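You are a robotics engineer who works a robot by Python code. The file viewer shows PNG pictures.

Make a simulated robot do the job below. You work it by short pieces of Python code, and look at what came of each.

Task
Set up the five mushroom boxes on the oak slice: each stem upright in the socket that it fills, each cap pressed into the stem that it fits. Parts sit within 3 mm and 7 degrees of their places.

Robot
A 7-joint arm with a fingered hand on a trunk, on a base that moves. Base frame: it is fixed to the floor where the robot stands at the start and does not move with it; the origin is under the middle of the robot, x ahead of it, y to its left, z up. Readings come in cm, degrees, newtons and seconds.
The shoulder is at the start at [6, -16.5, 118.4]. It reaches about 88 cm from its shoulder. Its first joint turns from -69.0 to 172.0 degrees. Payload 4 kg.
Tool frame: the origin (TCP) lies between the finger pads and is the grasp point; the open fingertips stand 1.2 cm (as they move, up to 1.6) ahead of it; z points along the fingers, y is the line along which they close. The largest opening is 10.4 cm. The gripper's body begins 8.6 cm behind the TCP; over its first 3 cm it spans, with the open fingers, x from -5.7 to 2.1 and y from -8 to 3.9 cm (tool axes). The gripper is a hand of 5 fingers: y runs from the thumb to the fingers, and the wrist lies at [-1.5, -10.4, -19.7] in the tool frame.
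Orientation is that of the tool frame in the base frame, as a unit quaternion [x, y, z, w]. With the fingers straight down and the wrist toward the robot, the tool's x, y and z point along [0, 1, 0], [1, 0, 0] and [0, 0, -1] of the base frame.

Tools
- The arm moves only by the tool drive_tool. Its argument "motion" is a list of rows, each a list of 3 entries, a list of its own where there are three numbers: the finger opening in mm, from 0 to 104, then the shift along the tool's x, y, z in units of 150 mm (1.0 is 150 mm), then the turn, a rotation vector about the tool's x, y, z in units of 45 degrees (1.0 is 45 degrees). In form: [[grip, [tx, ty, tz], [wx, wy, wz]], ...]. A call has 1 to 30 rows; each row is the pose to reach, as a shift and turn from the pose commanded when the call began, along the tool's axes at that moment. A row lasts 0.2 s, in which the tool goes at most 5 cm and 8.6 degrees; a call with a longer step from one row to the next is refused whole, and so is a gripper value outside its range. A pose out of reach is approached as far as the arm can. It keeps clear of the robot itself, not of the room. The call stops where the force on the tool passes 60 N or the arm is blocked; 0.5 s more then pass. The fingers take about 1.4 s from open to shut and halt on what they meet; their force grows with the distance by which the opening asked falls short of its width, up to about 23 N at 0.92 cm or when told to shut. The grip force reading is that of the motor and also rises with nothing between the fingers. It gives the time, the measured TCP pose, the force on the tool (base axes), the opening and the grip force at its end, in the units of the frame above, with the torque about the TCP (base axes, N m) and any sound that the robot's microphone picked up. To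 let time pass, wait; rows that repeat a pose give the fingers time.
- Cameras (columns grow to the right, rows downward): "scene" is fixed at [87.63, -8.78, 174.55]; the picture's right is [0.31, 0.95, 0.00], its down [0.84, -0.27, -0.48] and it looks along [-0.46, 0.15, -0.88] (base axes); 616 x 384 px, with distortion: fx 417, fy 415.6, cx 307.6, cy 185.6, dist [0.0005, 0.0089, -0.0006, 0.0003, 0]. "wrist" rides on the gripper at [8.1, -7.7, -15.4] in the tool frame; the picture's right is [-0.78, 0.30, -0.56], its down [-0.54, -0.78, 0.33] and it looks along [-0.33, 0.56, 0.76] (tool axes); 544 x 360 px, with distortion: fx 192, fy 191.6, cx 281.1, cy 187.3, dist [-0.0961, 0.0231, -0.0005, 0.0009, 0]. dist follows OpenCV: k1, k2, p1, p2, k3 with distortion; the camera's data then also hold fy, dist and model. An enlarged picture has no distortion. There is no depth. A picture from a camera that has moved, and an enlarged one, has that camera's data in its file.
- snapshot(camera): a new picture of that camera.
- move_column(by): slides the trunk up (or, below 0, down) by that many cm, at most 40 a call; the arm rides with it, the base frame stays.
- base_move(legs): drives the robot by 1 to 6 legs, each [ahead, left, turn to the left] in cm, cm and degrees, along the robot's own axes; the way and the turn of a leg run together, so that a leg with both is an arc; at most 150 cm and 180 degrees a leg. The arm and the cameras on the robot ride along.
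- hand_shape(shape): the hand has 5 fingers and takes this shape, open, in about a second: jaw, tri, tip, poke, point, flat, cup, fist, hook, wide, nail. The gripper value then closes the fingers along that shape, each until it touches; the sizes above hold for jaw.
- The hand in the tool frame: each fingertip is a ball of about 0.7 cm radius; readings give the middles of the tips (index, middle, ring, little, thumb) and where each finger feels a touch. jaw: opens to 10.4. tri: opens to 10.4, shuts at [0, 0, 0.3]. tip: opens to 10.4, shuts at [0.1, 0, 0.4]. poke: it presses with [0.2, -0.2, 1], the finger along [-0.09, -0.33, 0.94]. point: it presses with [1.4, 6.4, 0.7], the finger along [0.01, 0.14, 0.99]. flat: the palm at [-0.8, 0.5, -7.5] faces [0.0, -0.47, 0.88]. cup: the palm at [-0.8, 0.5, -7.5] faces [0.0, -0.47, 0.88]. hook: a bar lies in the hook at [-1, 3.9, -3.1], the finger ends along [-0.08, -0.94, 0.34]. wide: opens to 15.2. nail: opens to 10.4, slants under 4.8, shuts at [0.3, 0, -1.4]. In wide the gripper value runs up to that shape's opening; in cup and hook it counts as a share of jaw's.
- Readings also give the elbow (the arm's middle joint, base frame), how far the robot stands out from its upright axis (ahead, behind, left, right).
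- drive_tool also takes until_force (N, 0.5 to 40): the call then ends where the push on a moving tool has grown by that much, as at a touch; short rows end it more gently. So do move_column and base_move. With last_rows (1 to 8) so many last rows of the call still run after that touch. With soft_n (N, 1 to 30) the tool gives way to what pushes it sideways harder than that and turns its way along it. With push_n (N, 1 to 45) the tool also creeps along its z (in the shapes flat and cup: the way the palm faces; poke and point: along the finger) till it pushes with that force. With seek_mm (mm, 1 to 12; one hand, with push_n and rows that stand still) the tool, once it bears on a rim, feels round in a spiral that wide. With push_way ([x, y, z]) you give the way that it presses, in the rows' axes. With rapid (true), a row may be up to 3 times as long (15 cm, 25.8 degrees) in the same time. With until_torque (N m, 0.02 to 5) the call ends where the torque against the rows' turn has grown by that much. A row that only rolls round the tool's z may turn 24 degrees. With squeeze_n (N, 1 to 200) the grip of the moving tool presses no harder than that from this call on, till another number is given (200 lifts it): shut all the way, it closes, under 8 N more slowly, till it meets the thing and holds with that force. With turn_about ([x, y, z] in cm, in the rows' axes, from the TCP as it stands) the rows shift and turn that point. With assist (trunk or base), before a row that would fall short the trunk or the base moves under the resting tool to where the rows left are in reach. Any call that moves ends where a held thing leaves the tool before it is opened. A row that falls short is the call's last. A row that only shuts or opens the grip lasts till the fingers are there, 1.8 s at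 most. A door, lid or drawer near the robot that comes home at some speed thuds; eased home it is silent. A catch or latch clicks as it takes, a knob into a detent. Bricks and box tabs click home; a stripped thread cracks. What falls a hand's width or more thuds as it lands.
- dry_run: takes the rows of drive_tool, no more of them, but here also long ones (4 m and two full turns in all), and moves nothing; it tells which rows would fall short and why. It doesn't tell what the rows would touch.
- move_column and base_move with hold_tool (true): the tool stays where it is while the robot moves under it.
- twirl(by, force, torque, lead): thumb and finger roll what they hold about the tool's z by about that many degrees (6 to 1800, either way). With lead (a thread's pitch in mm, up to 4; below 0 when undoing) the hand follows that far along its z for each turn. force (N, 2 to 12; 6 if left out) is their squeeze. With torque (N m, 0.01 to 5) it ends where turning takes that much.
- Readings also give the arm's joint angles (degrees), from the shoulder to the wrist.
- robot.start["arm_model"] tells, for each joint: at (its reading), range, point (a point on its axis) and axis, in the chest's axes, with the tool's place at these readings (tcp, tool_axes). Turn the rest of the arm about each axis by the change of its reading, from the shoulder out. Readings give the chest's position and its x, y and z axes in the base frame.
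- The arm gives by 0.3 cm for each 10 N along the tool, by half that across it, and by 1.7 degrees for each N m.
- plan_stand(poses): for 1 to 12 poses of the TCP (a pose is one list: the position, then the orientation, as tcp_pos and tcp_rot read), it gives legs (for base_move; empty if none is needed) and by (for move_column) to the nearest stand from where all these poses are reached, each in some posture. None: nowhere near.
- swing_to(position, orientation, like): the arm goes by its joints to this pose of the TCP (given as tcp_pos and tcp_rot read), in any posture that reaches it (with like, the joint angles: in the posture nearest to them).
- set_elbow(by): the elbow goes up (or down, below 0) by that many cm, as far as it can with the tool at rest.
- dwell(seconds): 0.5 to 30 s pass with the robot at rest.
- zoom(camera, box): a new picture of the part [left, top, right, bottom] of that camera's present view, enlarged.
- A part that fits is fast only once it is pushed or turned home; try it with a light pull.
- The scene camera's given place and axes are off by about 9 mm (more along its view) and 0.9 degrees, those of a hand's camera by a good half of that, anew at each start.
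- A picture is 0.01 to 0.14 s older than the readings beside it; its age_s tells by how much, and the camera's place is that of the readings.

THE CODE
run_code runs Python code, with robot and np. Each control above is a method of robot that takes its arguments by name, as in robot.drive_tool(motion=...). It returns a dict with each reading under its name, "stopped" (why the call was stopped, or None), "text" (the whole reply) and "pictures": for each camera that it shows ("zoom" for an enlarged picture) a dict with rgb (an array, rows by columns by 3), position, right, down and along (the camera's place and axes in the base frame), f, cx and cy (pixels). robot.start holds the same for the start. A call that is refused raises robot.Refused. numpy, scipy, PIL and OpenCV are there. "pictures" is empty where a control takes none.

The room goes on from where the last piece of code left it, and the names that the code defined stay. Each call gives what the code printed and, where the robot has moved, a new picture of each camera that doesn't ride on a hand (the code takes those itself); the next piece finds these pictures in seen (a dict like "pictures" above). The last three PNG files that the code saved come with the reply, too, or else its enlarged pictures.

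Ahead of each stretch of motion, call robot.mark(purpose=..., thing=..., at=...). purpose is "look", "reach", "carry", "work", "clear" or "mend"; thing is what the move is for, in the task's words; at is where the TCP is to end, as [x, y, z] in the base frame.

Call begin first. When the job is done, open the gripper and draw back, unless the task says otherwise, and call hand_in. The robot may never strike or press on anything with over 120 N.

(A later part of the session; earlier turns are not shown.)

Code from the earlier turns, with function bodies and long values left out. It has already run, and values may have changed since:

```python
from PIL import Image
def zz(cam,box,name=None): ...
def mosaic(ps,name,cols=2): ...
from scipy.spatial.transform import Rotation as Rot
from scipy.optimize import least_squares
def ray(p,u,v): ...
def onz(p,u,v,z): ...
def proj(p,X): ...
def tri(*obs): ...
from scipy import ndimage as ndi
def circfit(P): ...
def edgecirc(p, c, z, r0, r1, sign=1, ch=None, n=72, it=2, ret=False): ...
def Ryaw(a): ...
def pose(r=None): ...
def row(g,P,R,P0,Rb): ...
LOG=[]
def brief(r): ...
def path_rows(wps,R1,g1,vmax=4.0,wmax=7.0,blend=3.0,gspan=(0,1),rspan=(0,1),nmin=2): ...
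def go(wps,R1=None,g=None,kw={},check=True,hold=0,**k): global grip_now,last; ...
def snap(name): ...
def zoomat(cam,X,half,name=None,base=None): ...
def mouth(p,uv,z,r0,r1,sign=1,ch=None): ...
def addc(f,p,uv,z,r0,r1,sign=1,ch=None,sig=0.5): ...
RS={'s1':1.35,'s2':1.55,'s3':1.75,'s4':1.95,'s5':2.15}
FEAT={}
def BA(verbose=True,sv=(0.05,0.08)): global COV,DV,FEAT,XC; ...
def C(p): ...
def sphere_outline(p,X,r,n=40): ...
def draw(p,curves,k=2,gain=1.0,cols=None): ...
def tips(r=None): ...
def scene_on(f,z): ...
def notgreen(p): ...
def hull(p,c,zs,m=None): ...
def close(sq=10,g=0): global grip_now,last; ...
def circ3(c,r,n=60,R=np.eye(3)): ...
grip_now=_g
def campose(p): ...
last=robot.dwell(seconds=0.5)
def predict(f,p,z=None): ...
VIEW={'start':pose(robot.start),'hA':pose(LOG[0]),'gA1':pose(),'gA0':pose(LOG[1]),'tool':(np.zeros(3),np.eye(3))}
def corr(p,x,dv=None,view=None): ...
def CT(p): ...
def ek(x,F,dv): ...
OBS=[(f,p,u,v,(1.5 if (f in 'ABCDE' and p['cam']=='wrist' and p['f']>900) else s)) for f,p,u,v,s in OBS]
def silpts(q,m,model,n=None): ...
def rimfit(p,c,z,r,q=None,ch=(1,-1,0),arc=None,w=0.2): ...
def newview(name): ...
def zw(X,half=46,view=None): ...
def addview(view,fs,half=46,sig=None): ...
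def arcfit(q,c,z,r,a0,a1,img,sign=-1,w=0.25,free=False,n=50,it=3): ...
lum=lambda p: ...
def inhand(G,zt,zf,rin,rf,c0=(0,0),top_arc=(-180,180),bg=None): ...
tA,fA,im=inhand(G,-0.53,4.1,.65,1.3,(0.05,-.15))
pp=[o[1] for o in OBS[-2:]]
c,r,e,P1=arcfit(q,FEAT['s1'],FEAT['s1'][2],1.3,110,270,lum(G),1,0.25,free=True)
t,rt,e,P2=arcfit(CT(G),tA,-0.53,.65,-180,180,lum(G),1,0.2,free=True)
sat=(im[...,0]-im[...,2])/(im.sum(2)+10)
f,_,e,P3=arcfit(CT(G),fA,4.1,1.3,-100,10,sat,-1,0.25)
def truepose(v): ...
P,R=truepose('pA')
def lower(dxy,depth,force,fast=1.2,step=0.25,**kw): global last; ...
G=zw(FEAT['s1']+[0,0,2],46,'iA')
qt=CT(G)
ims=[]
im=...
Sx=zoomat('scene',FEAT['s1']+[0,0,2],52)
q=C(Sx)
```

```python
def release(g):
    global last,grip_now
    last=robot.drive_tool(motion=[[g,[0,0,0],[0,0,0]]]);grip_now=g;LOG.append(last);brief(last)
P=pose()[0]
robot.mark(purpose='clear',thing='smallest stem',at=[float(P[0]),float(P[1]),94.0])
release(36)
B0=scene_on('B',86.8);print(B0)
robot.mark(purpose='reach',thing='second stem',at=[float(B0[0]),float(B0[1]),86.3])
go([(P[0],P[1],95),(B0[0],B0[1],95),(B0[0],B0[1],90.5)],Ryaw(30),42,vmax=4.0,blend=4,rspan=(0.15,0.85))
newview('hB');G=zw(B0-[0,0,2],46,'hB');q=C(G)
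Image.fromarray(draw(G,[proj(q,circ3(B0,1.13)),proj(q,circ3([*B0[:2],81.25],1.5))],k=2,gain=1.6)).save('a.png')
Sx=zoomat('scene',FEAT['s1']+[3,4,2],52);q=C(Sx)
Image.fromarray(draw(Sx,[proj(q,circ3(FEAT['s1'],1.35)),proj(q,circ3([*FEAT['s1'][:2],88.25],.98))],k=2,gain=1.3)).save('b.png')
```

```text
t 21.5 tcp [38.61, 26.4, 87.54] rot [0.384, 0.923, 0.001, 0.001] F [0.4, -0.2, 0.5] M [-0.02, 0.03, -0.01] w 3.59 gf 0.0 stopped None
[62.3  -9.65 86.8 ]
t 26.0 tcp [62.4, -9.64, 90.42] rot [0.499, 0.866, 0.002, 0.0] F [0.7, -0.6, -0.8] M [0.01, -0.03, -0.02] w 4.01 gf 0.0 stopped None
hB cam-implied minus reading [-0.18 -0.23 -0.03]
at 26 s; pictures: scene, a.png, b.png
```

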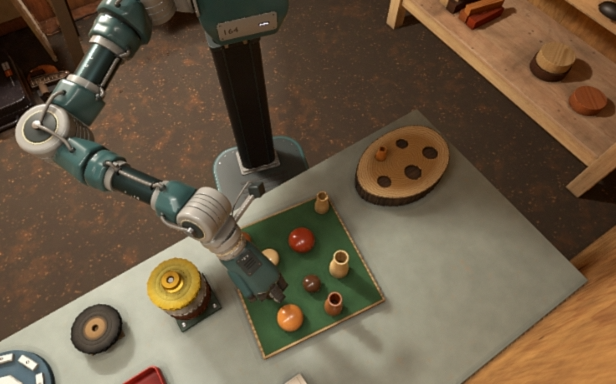

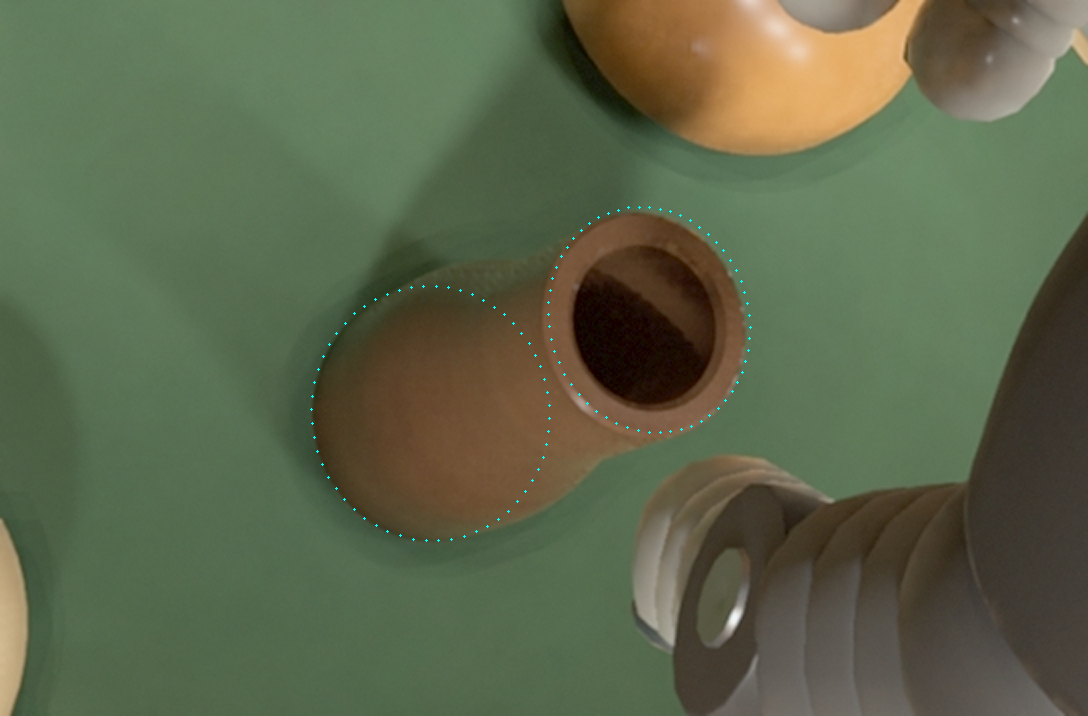

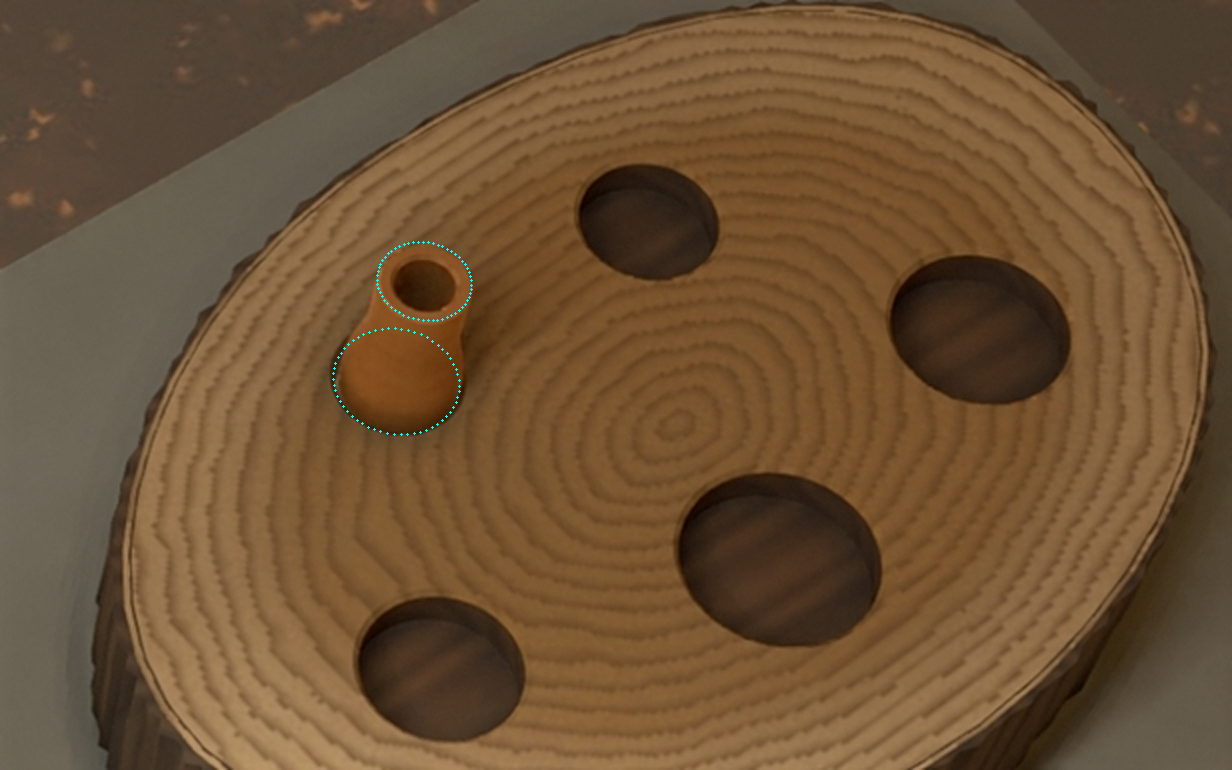

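```python
DBG=[]
addview('hB',[('B',.6,1.0,86.8),('E',1.05,1.5,0),('D',.9,1.35,88.7)])
mosaic(DBG,'m1.png',cols=3)
BA(sv=(0.08,0.12))
def stem_down(f,view,R,g,dz=0.55):
    P,Rt=truepose(view);off=pose()[0]-P
    tgt=FEAT[f]-[0,0,dz]-R@np.array([0.05,-0.1,0])+off
    go([(tgt[0],tgt[1],(tgt[2]+2*pose()[0][2])/3),tgt],R,g,vmax=1.6)
    nm='g'+f;newview(nm);G=zw(FEAT[f]-[0,0,2.5],50,nm);return G
RIN={'A':.65,'B':.8,'C':.95,'D':1.1,'E':1.25};RF={'A':1.3,'B':1.5,'C':1.7,'D':1.9,'E':2.1}
def stem_tool(f,G,zt=None):
    P,R=truepose(G['view']);c=R.T@(FEAT[f]-P)
    zt=c[2] if zt is None else zt
    return inhand(G,zt,zt+FEAT[f][2]-81.28,RIN[f],RF[f],c[:2])
```

```text
B wrist [62.18 -9.68  0.81] D 1.63 e 0.011 [274.79 180.99]
E wrist [61.79  6.59  1.26] D 2.51 e 0.005 [289.63 193.93]
D wrist [69.25  2.53  1.09] D 2.18 e 0.004 [272.88 193.95]
cam [ 0.01  0.01  0.61  0.04 -0.14 -0.1   0.48  0.81 -0.32 -0.13 -0.03  0.31] 
sd  [0.34 0.32 0.28 0.2  0.2  0.15 0.06 0.06 0.11 0.13 0.12 0.15] cost 9.528385127019895
A [46.19 -1.16 85.98] +- [0.08 0.06 0.11]
A2 [45.84  4.02 85.9 ] +- [0.08 0.06 0.11]
B [62.27 -9.68 86.64] +- [0.09 0.07 0.13]
C [45.9   7.99 87.54] +- [0.07 0.05 0.1 ]
D [69.49  2.69 88.51] +- [0.09 0.07 0.12]
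E [61.83  6.71 89.52] +- [0.08 0.06 0.11]
s1 [38.28 26.29 84.38] +- [0.09 0.07 0.12]
s2 [36.12 33.16 84.38] +- [0.09 0.07 0.12]
s3 [45.16 24.45 84.38] +- [0.08 0.06 0.12]
s4 [40.92 38.84 84.38] +- [0.1  0.08 0.12]
s5 [44.87 32.28 84.38] +- [0.09 0.07 0.12]
gA1 [-0.08 -0.07 -0.07  0.03  0.03 -0.02]
gA2 [ 0.08  0.02  0.04 -0.01 -0.    0.01]
hA [ 0.01  0.01 -0.01 -0.06  0.02 -0.02]
hB [-0.01  0.02  0.03  0.02  0.   -0.01]
pA [-0.03  0.02  0.    0.01  0.01  0.03]
start [ 0.03 -0.    0.01  0.01 -0.05  0.  ]
res [ 0.2 -0.2  0.5 -0.  -0.  -0.   0.1  0.   0.1  0.1 -0.  -0.2  0.1 -0.1 -0.3  0.   0.1  0.4 -0.2  0.3  0.2 -0.1 -0.1 -0.  -0.3 -0.2 -0.   0.3  0.1 -0.   0.
  0.1 -0.1 -0.   0.1 -0.3 -0.   0.   0.  -0.   0.1 -0.1  0.   0.   0.3  0.2 -0.  -0.1  0.   0.4 -0.2  0.1  0.4 -0.4 -0.6  0.1  0.1  0.1 -0.2 -0.2  0.   0.
 -0.1 -0.3  0.1  0.2]
at 26 s; pictures: m1.png
```

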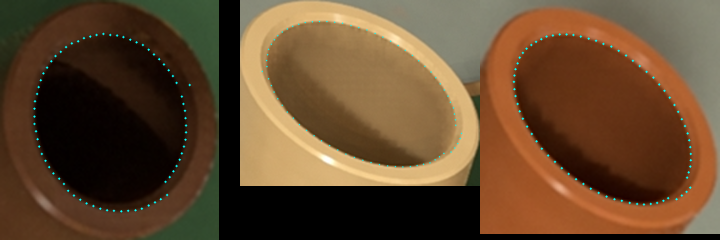

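```python
robot.mark(purpose='reach',thing='second stem',at=[62.3,-9.7,86.1])
G=stem_down('B','hB',Ryaw(30),40)
t0,f0,im=stem_tool('B',G);Image.fromarray(im).save('a.png')
```

```text
t 27.3 tcp [62.51, -9.69, 86.2] rot [0.499, 0.866, 0.002, 0.0] F [-0.2, 0.1, 0.4] M [0.01, 0.0, 0.0] w 3.98 gf 0.0 stopped None
gB cam-implied minus reading [-0.2  -0.   -0.02]
top [ 0.08 -0.08 -0.46] r 0.81 e 0.003 foot [ 0.07 -0.09  4.91] e 0.005 tilt deg [-0.12 -0.11]
at 27 s; pictures: scene, a.png
```

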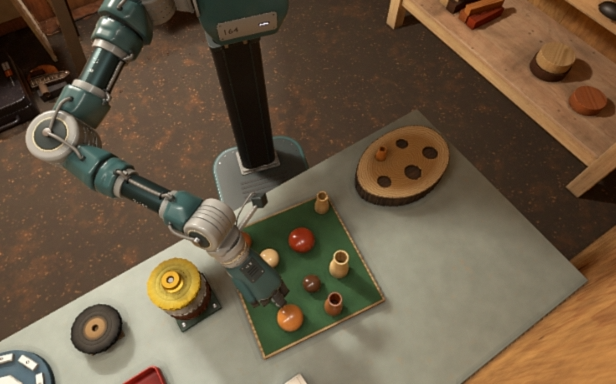

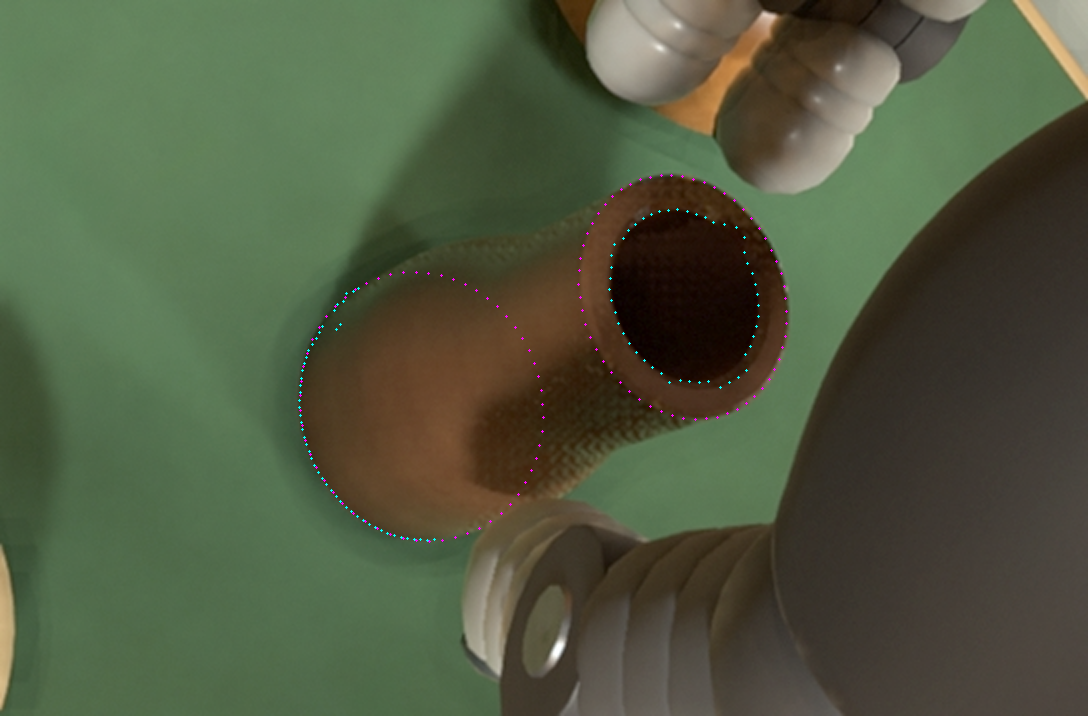

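```python
HOLD={}
def stem_close(f,t0):
    close(10)
    nm='c'+f;newview(nm);G=zw(FEAT[f]-[0,0,2.5],50,nm)
    t,ft,im=stem_tool(f,G,t0[2]);HOLD[f]=(t,ft);Image.fromarray(im).save('a.png')
    assert np.linalg.norm((ft-t)[:2])<0.25 and last['grasp_force']>4
def stem_carry(f,s,R,zc,via=[]):
    t,ft=HOLD[f];tgt=FEAT[s]+[0,0,2.0]-R@ft
    robot.mark(purpose='carry',thing=NAME[f],at=[float(tgt[0]),float(tgt[1]),float(tgt[2]-2.95)])
    P=pose()[0];z=zc+ft[2]
    go([(P[0],P[1],z)]+[(v[0],v[1],z) for v in via]+[(tgt[0],tgt[1],z),tgt],R,vmax=3.8,blend=3.0,rspan=(0.15,0.9))
    nm='p'+f;newview(nm);G=zw(FEAT[s]+[0,0,3],50,nm);return G
def stem_measure(f,s,G):
    t,ft=HOLD[f];qt=CT(G);P,R=truepose(G['view']);c=R.T@(FEAT[s]-P)
    c1,r,e,P1=arcfit(qt,c,c[2],RS[s]-.01,-43-65,-43+65,lum(G),1,0.3);print('socket in tool: predicted',c,'seen',c1,'e %.3f'%e)
    t1,rt,e,P2=arcfit(qt,t,t[2],RIN[f],-180,180,lum(G),1,0.2,free=True);print('top',t,t1,'e %.3f'%e)
    im=G['rgb'].astype(float)
    g=ndi.gaussian_filter(im,(0.8,0.8,0));gm=np.sqrt(sum(ndi.sobel(g[...,k],a)**2 for k in range(3) for a in (0,1)))
    P3=[];rr=np.linspace(RF[f]-.2,RF[f]+.2,80)
    for a in np.radians(np.linspace(-43-55,-43+55,45)):
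        X=np.c_[ft[0]+rr*np.cos(a),ft[1]+rr*np.sin(a),np.full(80,ft[2])];uv=proj(qt,X)
        P3.append(X[np.argmax(ndi.map_coordinates(gm,[uv[:,1],uv[:,0]],order=3))])
    P3=np.array(P3);ff=least_squares(lambda s_:np.linalg.norm(P3[:,:2]-s_,axis=1)-RF[f],ft[:2],loss='cauchy',f_scale=.015)
    f1=np.array([*ff.x,ft[2]]);print('foot',ft,f1,'e %.3f'%np.median(abs(ff.fun)))
    Image.fromarray(draw(G,[proj(qt,P1),proj(qt,P2),proj(qt,P3),proj(qt,circ3(c1,RS[s])),proj(qt,circ3(f1,RF[f]))],k=2,gain=1.4,cols=[(0,255,255)]*3+[(255,0,255)]*2)).save('b.png')
    d=R@(c1-f1);print('move needed',d);return d
NAME={'A':'smallest stem','B':'second stem','C':'middle stem','D':'fourth stem','E':'largest stem'}
stem_close('B',t0)
G=stem_carry('B','s2',Ryaw(60),90.5)
d=stem_measure('B','s2',G)
```

```text
t 29.2 tcp [62.5, -9.7, 86.19] rot [0.499, 0.866, 0.002, 0.0] F [-0.7, -0.2, 0.5] M [-0.01, 0.01, -0.01] w 1.39 gf 10.1 stopped None
[[0.95, 1.2, 0.38], [-0.9, 1.1, 0.4], [-2.5, -0.62, -6.21], [-3.59, -0.77, -6.73], [0.04, -1.9, 0.34]] ['touch: [[0.6, 0.82, 0.44], [-0.57, 0.69, 0.43], -, -, [-0.06, -1.42, 0.34]]']
cB cam-implied minus reading [-0.19 -0.01 -0.02]
top [ 0.05 -0.2  -0.46] r 0.82 e 0.007 foot [ 0.05 -0.15  4.91] e 0.006 tilt deg [0.02 0.53]
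t 34.8 tcp [36.31, 33.45, 91.09] rot [0.261, 0.965, -0.002, -0.003] F [0.2, -0.1, -0.8] M [0.03, 0.0, -0.03] w 1.35 gf 9.8 stopped None
pB cam-implied minus reading [-0.09 -0.13  0.02]
socket in tool: predicted [-0.01 -0.23  6.72] seen [-0.05 -0.2   6.72] e 0.002
top [ 0.05 -0.2  -0.46] [ 0.05 -0.13 -0.46] e 0.006
foot [ 0.05 -0.15  4.91] [ 0.11 -0.22  4.91] e 0.004
move needed [ 0.13 -0.06 -1.82]
at 35 s; pictures: scene, a.png, b.png
```

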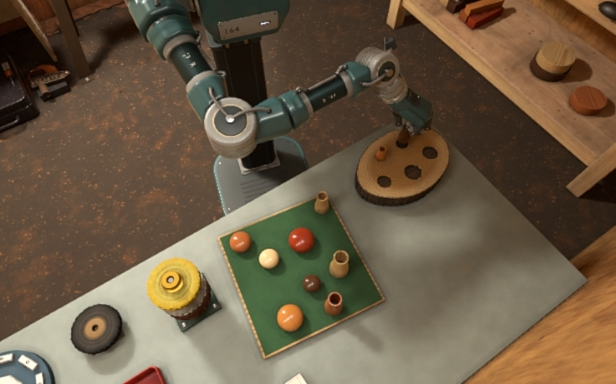

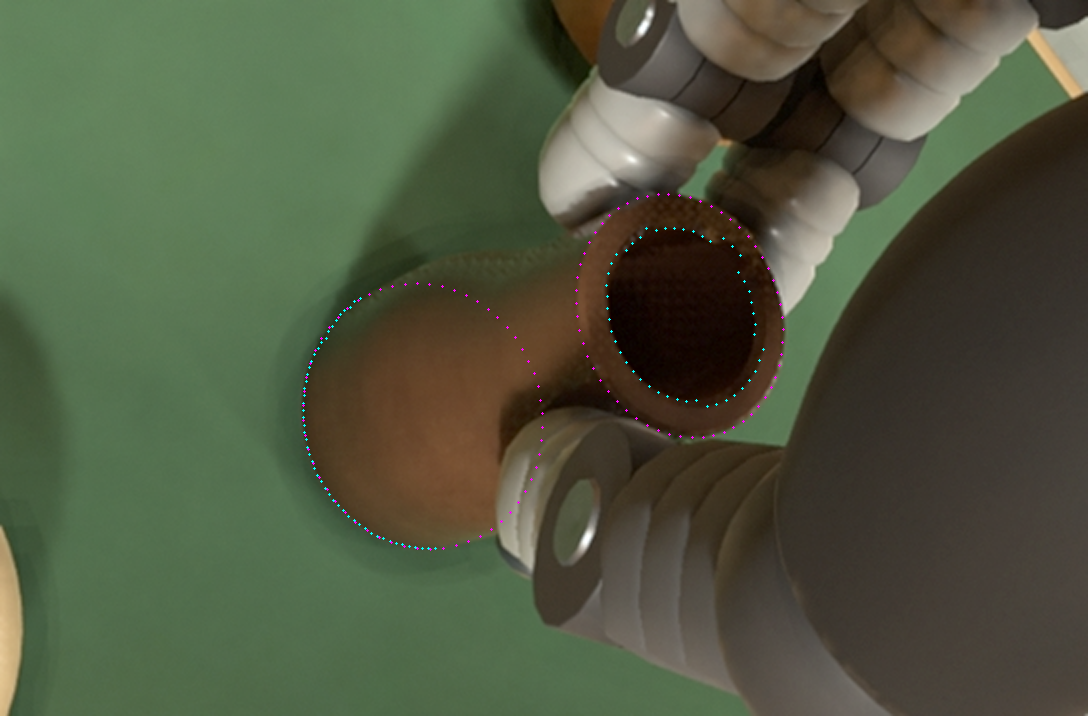

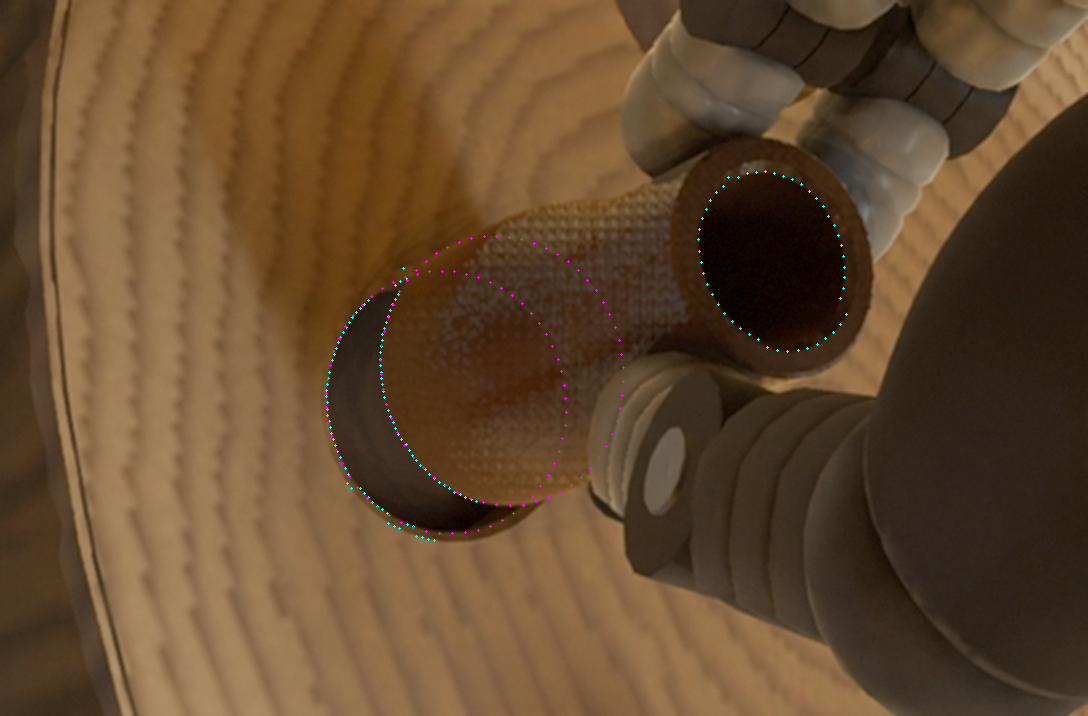

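```python
def stem_insert(f,s,d,force=4):
    P0=pose()[0]
    lower(d[:2],-d[2]+1.7,force,fast=1.5)
    dep=(P0-pose()[0])[2]+d[2];print('depth',dep)
    nm='i'+f;newview(nm);G=zw(FEAT[s]+[0,0,2.5],50,nm);q=C(G)
    Image.fromarray(draw(G,[proj(q,circ3(FEAT[s],RS[s]))],k=2,gain=1.3)).save('a.png');return dep
dep=stem_insert('B','s2',np.array([0.11,-0.06,-1.82]))
```

```text
t 37.5 tcp [36.32, 33.29, 88.31] rot [0.261, 0.965, -0.002, -0.003] F [0.0, 0.2, 0.5] M [-0.02, 0.0, -0.01] w 1.44 gf 10.1 stopped stopped in row 11: the force on the tool changed by as much as was asked; the commanded pose now lies on the row's line, as far along as the tool got
went [ 0.01 -0.16 -2.78] ['touch: [[0.69, 0.74, 0.42], [-0.56, 0.73, 0.34], -, -, [-0.04, -1.33, 0.34]]']
depth 0.9600000000000011
iB cam-implied minus reading [0.02 0.01 0.  ]
at 37 s; pictures: scene, a.png
```

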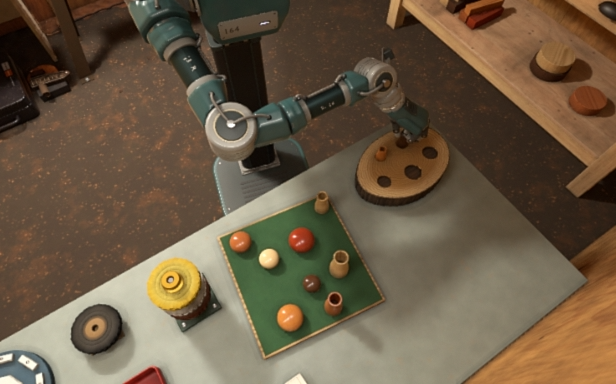

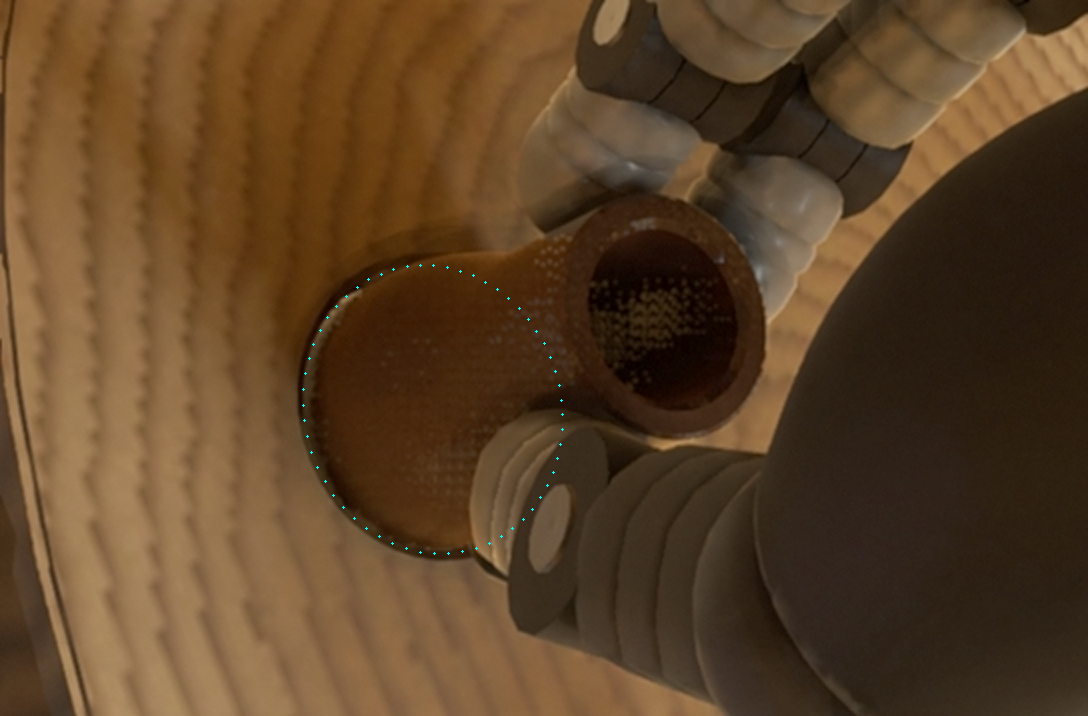

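```python
def next_stem(prev,f,R,g,gopen,zc):
    P=pose()[0]
    robot.mark(purpose='clear',thing=NAME[prev],at=[float(P[0]),float(P[1]),zc])
    release(gopen)
    X=FEAT[f];robot.mark(purpose='reach',thing=NAME[f],at=[float(X[0]),float(X[1]),float(X[2]-.55)])
    go([(P[0],P[1],zc),(X[0],X[1],zc),(X[0],X[1],X[2]+2.5)],R,g,vmax=4.0,blend=3,rspan=(0.15,0.85),gspan=(0.2,0.9))
    v='h'+f;newview(v);G=zw(X-[0,0,2.5],50,v)
    P,Rt=truepose(v);c=Rt.T@(X-P)
    t,ft,im=stem_tool(f,G);Image.fromarray(im).save('a.png');print('predicted',c)
    DV[v]=np.r_[Rt@(c-t),0,0,0]
    return np.linalg.norm(c-t)
e=next_stem('B','C',Ryaw(45),44,38,94.0)
assert e<0.4
G=stem_down('C','hC',Ryaw(45),44)
t0,f0,im=stem_tool('C',G);Image.fromarray(im).save('b.png')
```

```text
t 39.1 tcp [36.33, 33.28, 88.27] rot [0.261, 0.965, -0.002, -0.003] F [0.4, 0.2, -0.3] M [-0.01, -0.04, 0.02] w 3.76 gf 0.0 stopped None
t 42.7 tcp [46.03, 8.09, 90.04] rot [0.382, 0.924, -0.001, 0.001] F [0.1, -0.2, 0.0] M [-0.01, 0.03, 0.02] w 4.19 gf 0.1 stopped None
hC cam-implied minus reading [-0.09  0.    0.07]
top [-0.03 -0.09  2.54] r 1.01 e 0.011 foot [ 0.07 -0.08  8.8 ] e 0.005 tilt deg [0.94 0.14]
predicted [ 0.   -0.13  2.54]
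t 43.6 tcp [46.04, 8.16, 87.02] rot [0.382, 0.924, -0.001, 0.001] F [0.9, -0.3, -0.2] M [0.02, 0.01, -0.02] w 4.19 gf 0.1 stopped None
gC cam-implied minus reading [ 0.06 -0.36 -0.01]
top [ 0.05 -0.07 -0.52] r 1.01 e 0.012 foot [ 0.15 -0.05  5.73] e 0.005 tilt deg [0.93 0.18]
at 44 s; pictures: scene, a.png, b.png
```

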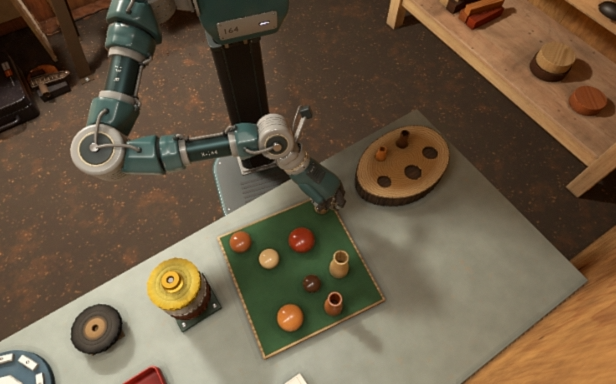

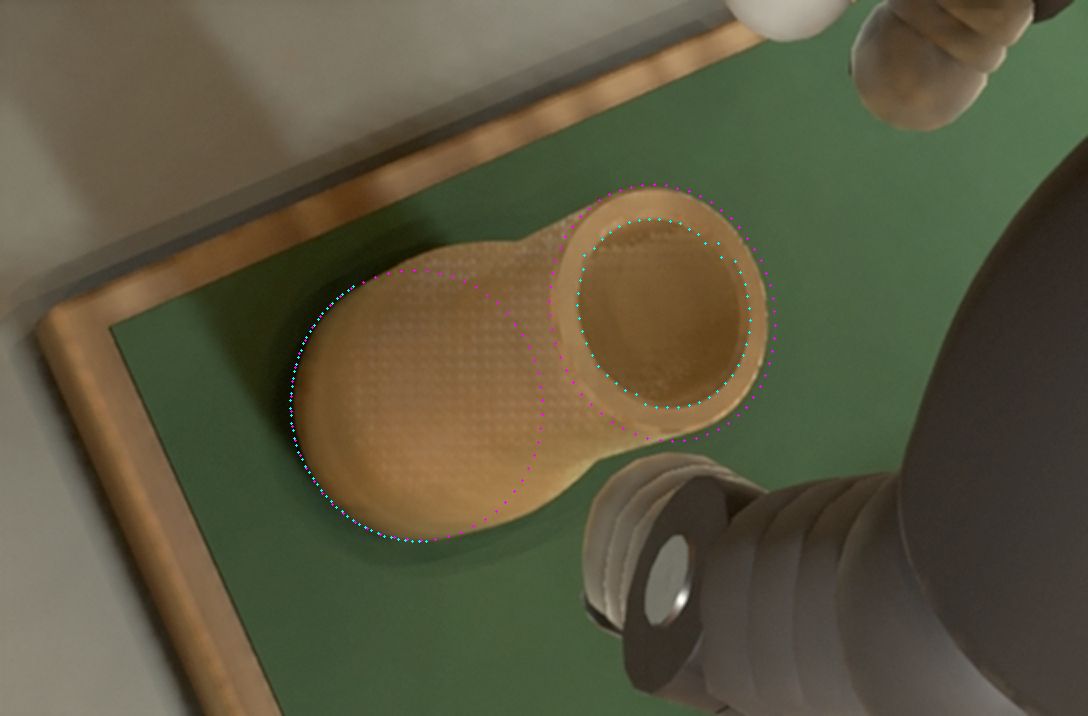

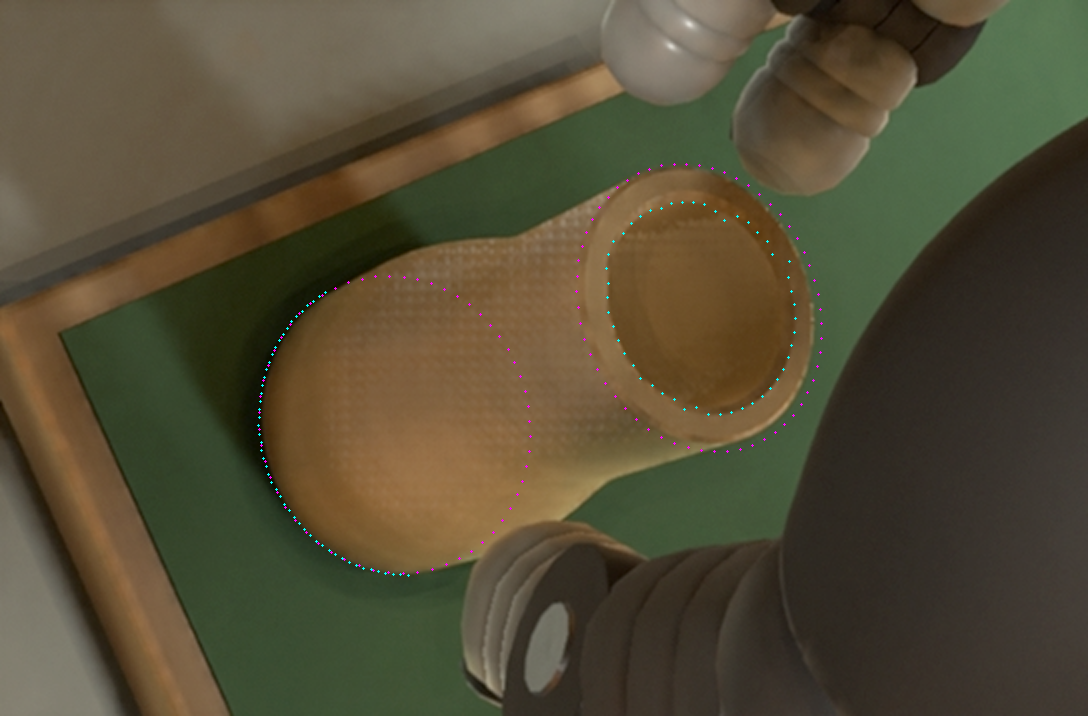

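```python
stem_close('C',t0)
G=stem_carry('C','s3',Ryaw(45),87.8)
d=stem_measure('C','s3',G)
```

```text
t 45.6 tcp [46.08, 8.2, 87.04] rot [0.383, 0.924, -0.002, 0.001] F [-0.3, 0.3, 0.6] M [0.01, 0.02, -0.02] w 1.77 gf 10.2 stopped None
[[0.93, 1.4, 0.44], [-0.99, 1.45, 0.46], [-2.35, -0.78, -6.33], [-3.61, -0.71, -6.85], [0.0, -1.93, 0.28]] ['touch: [[0.59, 0.9, 0.39], [-0.71, 0.89, 0.39], -, -, [0.04, -1.35, 0.34]]']
cC cam-implied minus reading [ 0.07 -0.36 -0.01]
top [-0.   -0.1  -0.52] r 1.02 e 0.009 foot [ 0.12 -0.12  5.73] e 0.005 tilt deg [ 1.13 -0.22]
t 48.6 tcp [45.21, 24.18, 92.15] rot [0.383, 0.924, 0.003, 0.0] F [0.1, 0.0, 0.4] M [0.01, -0.02, 0.01] w 1.71 gf 10.2 stopped None
pC cam-implied minus reading [ 0.08 -0.08  0.12]
socket in tool: predicted [0.26 0.11 7.83] seen [0.21 0.1  7.83] e 0.003
top [-0.   -0.1  -0.52] [-0.02 -0.13 -0.52] e 0.020
foot [ 0.12 -0.12  5.73] [-0.   -0.15  5.73] e 0.002
move needed [ 0.03  0.34 -2.1 ]
at 49 s; pictures: scene, a.png, b.png
```

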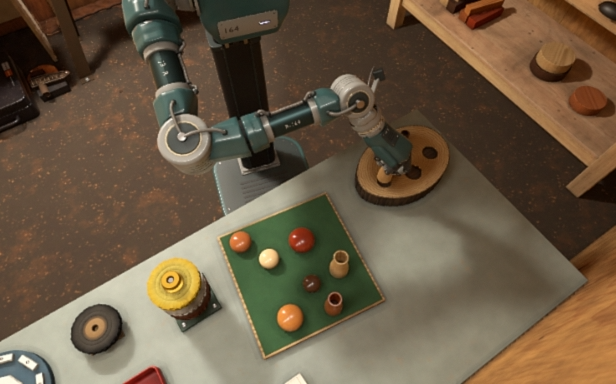

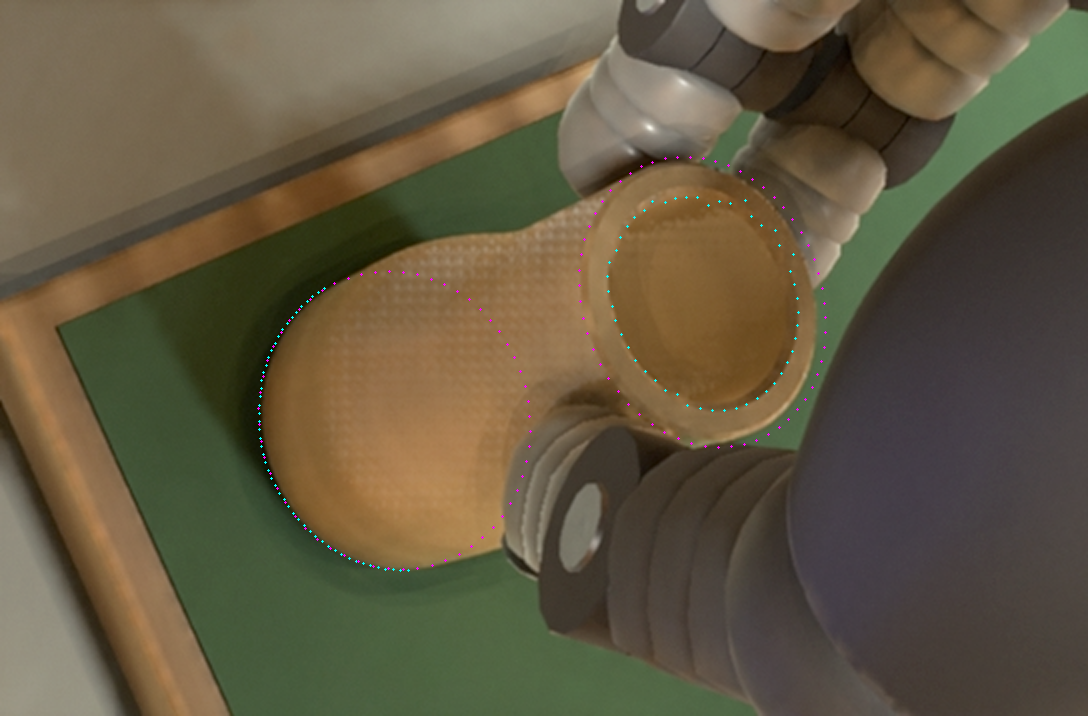

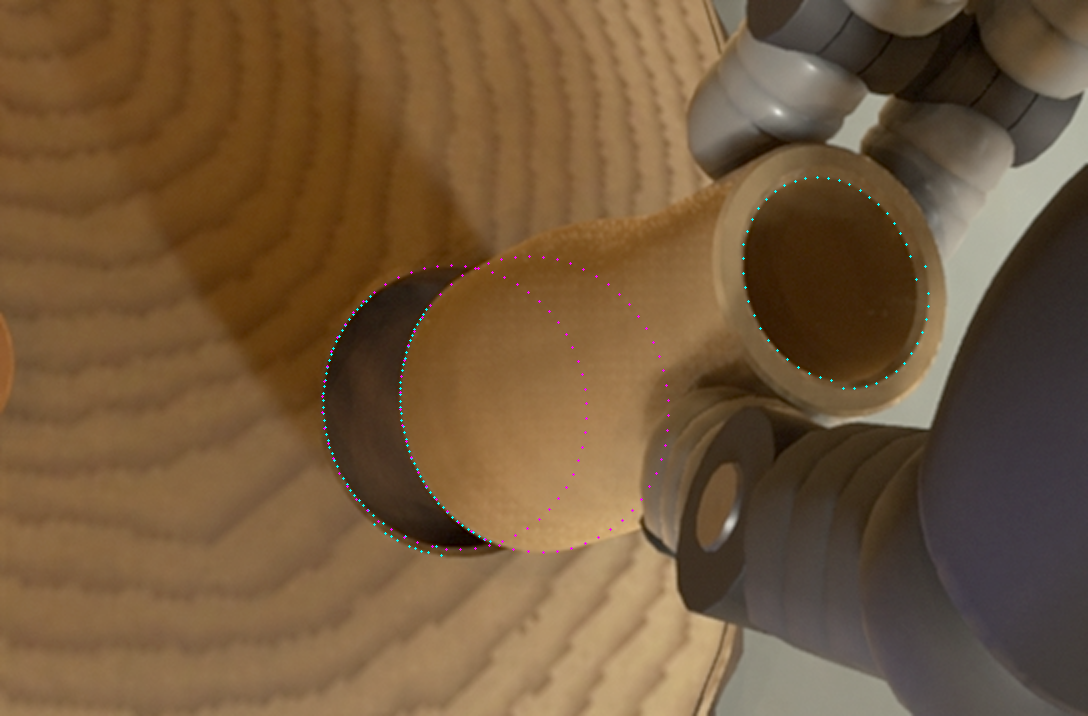

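```python
dep=stem_insert('C','s3',d)
```

```text
t 51.6 tcp [45.27, 24.64, 89.04] rot [0.383, 0.924, 0.003, 0.0] F [0.2, -1.1, 2.3] M [0.02, 0.03, -0.02] w 1.69 gf 9.9 stopped stopped in row 12: the force on the tool changed by as much as was asked; the commanded pose now lies on the row's line, as far along as the tool got
went [ 0.06  0.46 -3.11] ['touch: [[0.56, 1.11, 0.42], [-0.72, 1.0, 0.39], -, -, [0.0, -1.43, 0.37]]']
depth 1.014121510162835
iC cam-implied minus reading [-0.04 -0.09 -0.02]
at 52 s; pictures: scene, a.png
```

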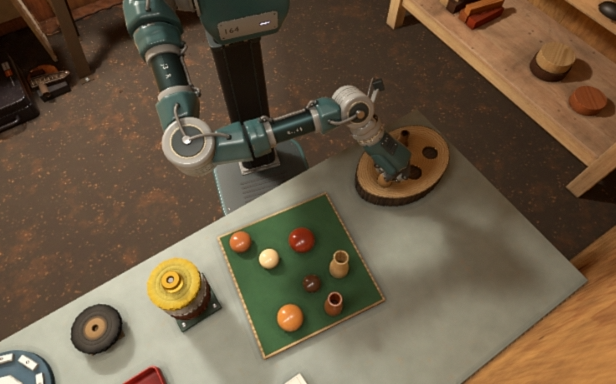

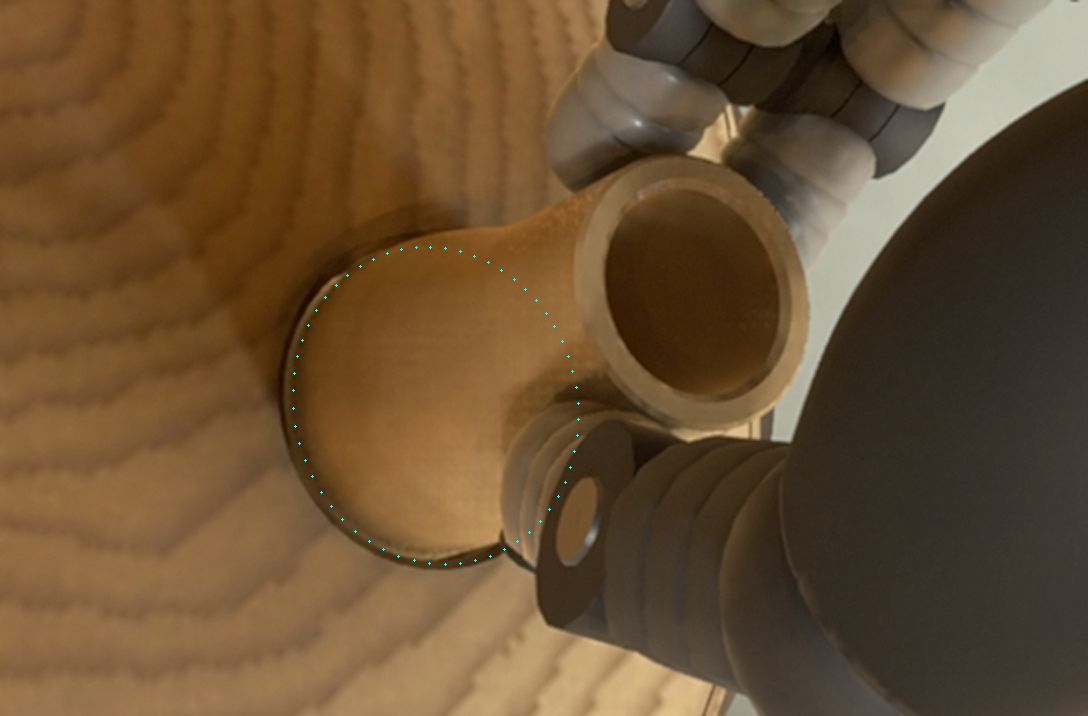

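```python
e=next_stem('C','D',Ryaw(55),47,42,94.5)
assert e<0.4
G=stem_down('D','hD',Ryaw(55),47)
t0,f0,im=stem_tool('D',G);Image.fromarray(im).save('b.png')
```

```text
t 53.3 tcp [45.21, 24.56, 89.08] rot [0.383, 0.924, 0.002, -0.001] F [-0.1, -0.3, 0.2] M [0.02, 0.0, 0.01] w 4.16 gf 0.0 stopped None
t 56.5 tcp [69.67, 2.74, 91.04] rot [0.299, 0.954, 0.002, 0.002] F [-0.3, 0.5, 0.5] M [0.01, 0.0, -0.03] w 4.61 gf 0.1 stopped None
hD cam-implied minus reading [-0.03  0.   -0.11]
top [ 0.11 -0.23  2.48] r 1.11 e 0.007 foot [ 0.11 -0.22  9.71] e 0.003 tilt deg [-0.01  0.07]
predicted [ 0.11 -0.15  2.48]
t 58.1 tcp [69.57, 2.69, 87.93] rot [0.299, 0.954, -0.001, 0.0] F [-0.7, 1.1, -0.3] M [0.01, 0.01, 0.02] w 4.61 gf 0.1 stopped None
gD cam-implied minus reading [ 0.01 -0.04  0.08]
top [-0.    0.   -0.54] r 1.11 e 0.004 foot [0.01 0.06 6.69] e 0.002 tilt deg [0.09 0.4 ]
at 58 s; pictures: scene, a.png, b.png
```

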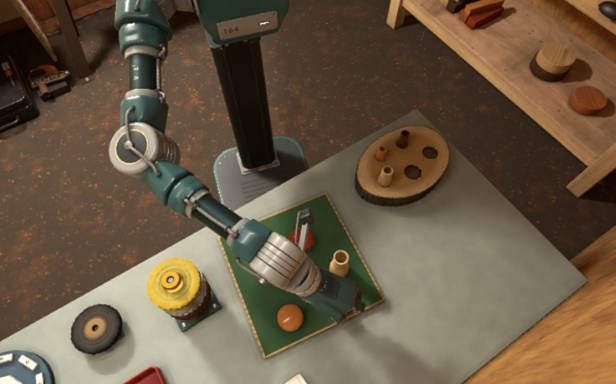

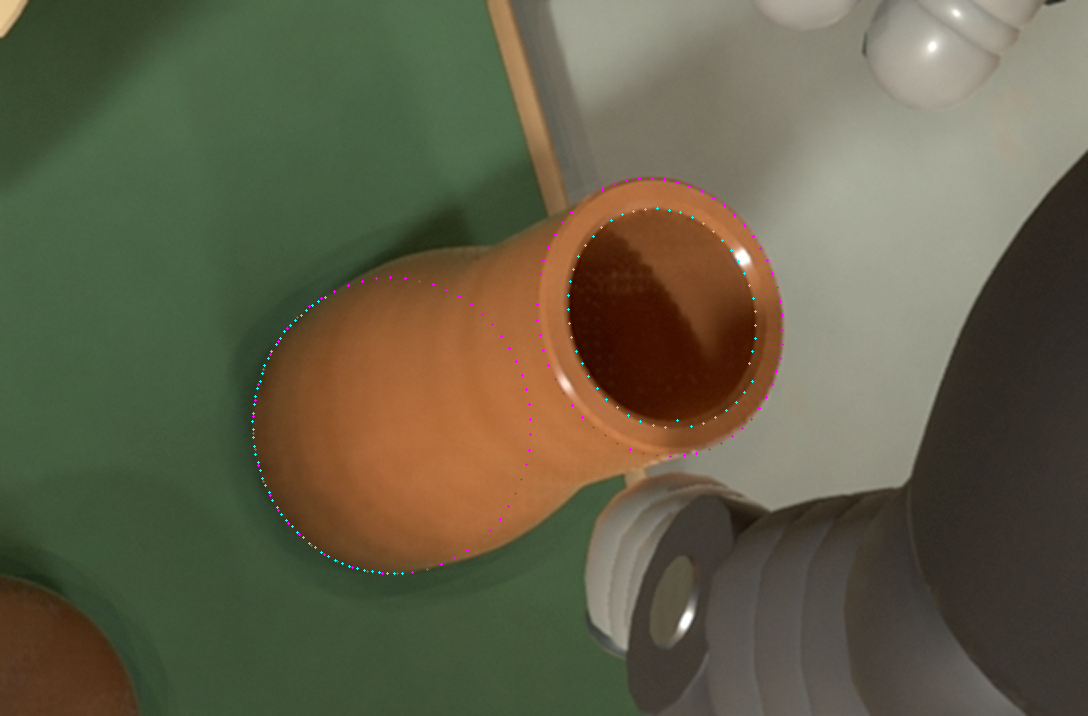

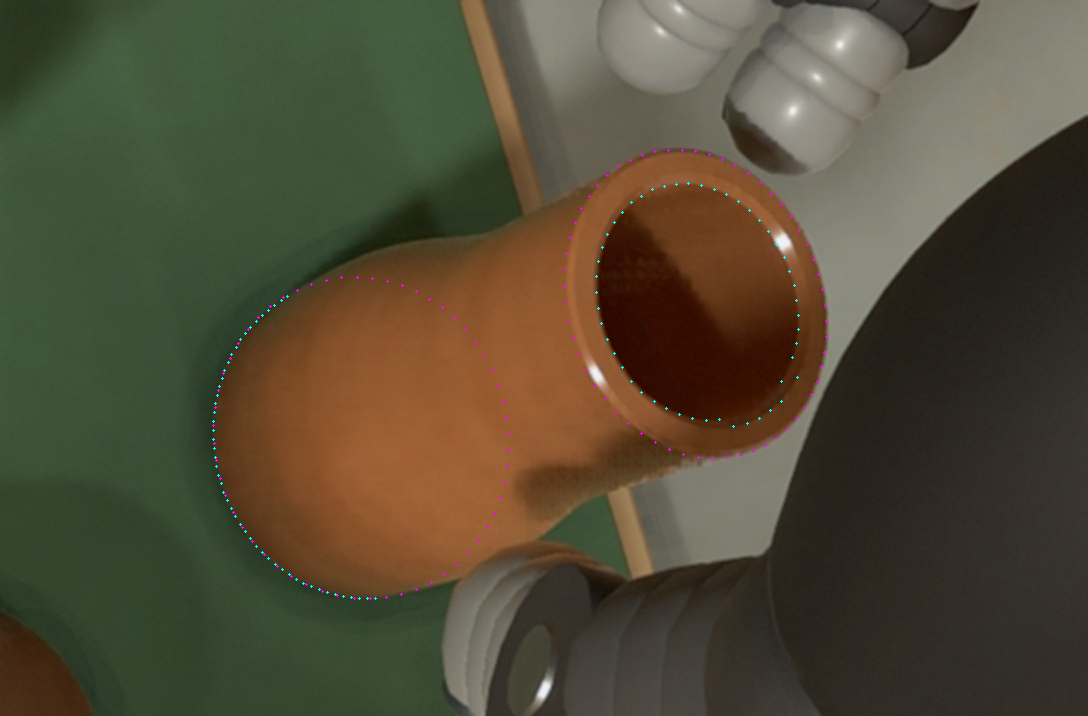

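```python
stem_close('D',t0)
G=stem_carry('D','s4',Ryaw(65),91.8)
d=stem_measure('D','s4',G)
```

```text
t 60.1 tcp [69.57, 2.68, 87.93] rot [0.299, 0.954, -0.002, 0.001] F [1.0, -0.7, 0.3] M [-0.01, -0.01, -0.01] w 2.08 gf 8.1 stopped None
[[0.88, 1.43, 0.41], [-0.77, 1.63, 0.47], [-2.37, -0.72, -6.25], [-3.56, -0.71, -6.82], [-0.04, -2.23, 0.31]] ['touch: [[0.65, 0.99, 0.4], [-0.63, 1.09, 0.4], -, -, [-0.07, -1.64, 0.33]]']
cD cam-implied minus reading [ 0.01 -0.03  0.09]
top [-0.07 -0.24 -0.54] r 1.11 e 0.011 foot [ 0.17 -0.08  6.69] e 0.002 tilt deg [1.87 1.29]
Traceback (most recent call last):
  File "code38", line 1, in <module>
    stem_close('D',t0)
    ~~~~~~~~~~^^^^^^^^
  File "code32", line 6, in stem_close
    assert np.linalg.norm((ft-t)[:2])<0.25 and last['grasp_force']>4
           ^^^^^^^^^^^^^^^^^^^^^^^^^^^^^^^^^^^^^^^^^^^^^^^^^^^^^^^^^
AssertionError
at 60 s; pictures: scene, a.png
```

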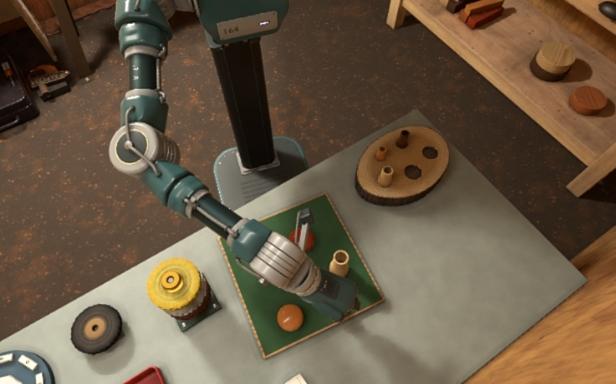

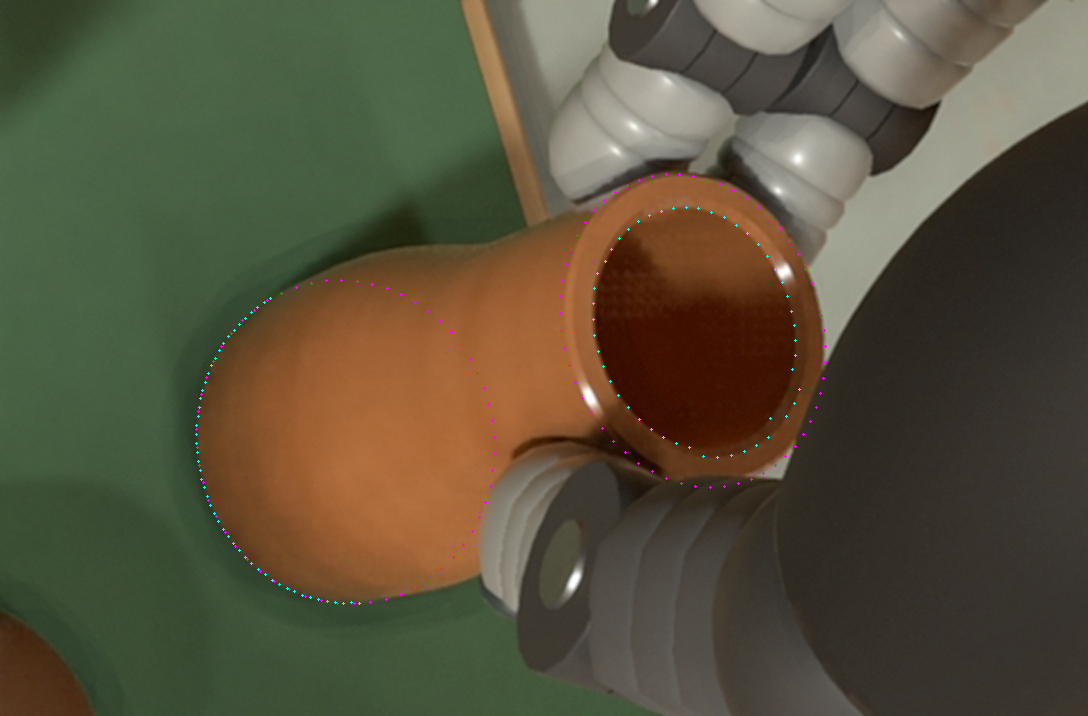

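```python
G=stem_carry('D','s4',Ryaw(65),91.8)
d=stem_measure('D','s4',G);print(last['fingertips'])
```

```text
t 65.6 tcp [41.19, 39.1, 93.22] rot [0.22, 0.975, 0.001, -0.003] F [-0.5, 0.9, -0.3] M [-0.03, 0.05, 0.01] w 2.07 gf 10.0 stopped None
pD cam-implied minus reading [ 0.13 -0.13  0.11]
socket in tool: predicted [ 0.17 -0.33  8.89] seen [ 0.11 -0.34  8.89] e 0.021
top [-0.07 -0.24 -0.54] [-0.18 -0.15 -0.54] e 0.011
foot [ 0.17 -0.08  6.69] [ 0.29 -0.12  6.69] e 0.004
move needed [ 0.06 -0.27 -2.21]
[[0.88, 1.43, 0.41], [-0.77, 1.63, 0.47], [-2.54, -0.32, -6.59], [-3.7, -0.47, -7.16], [0.03, -2.08, 0.31]]
at 66 s; pictures: scene, b.png
```

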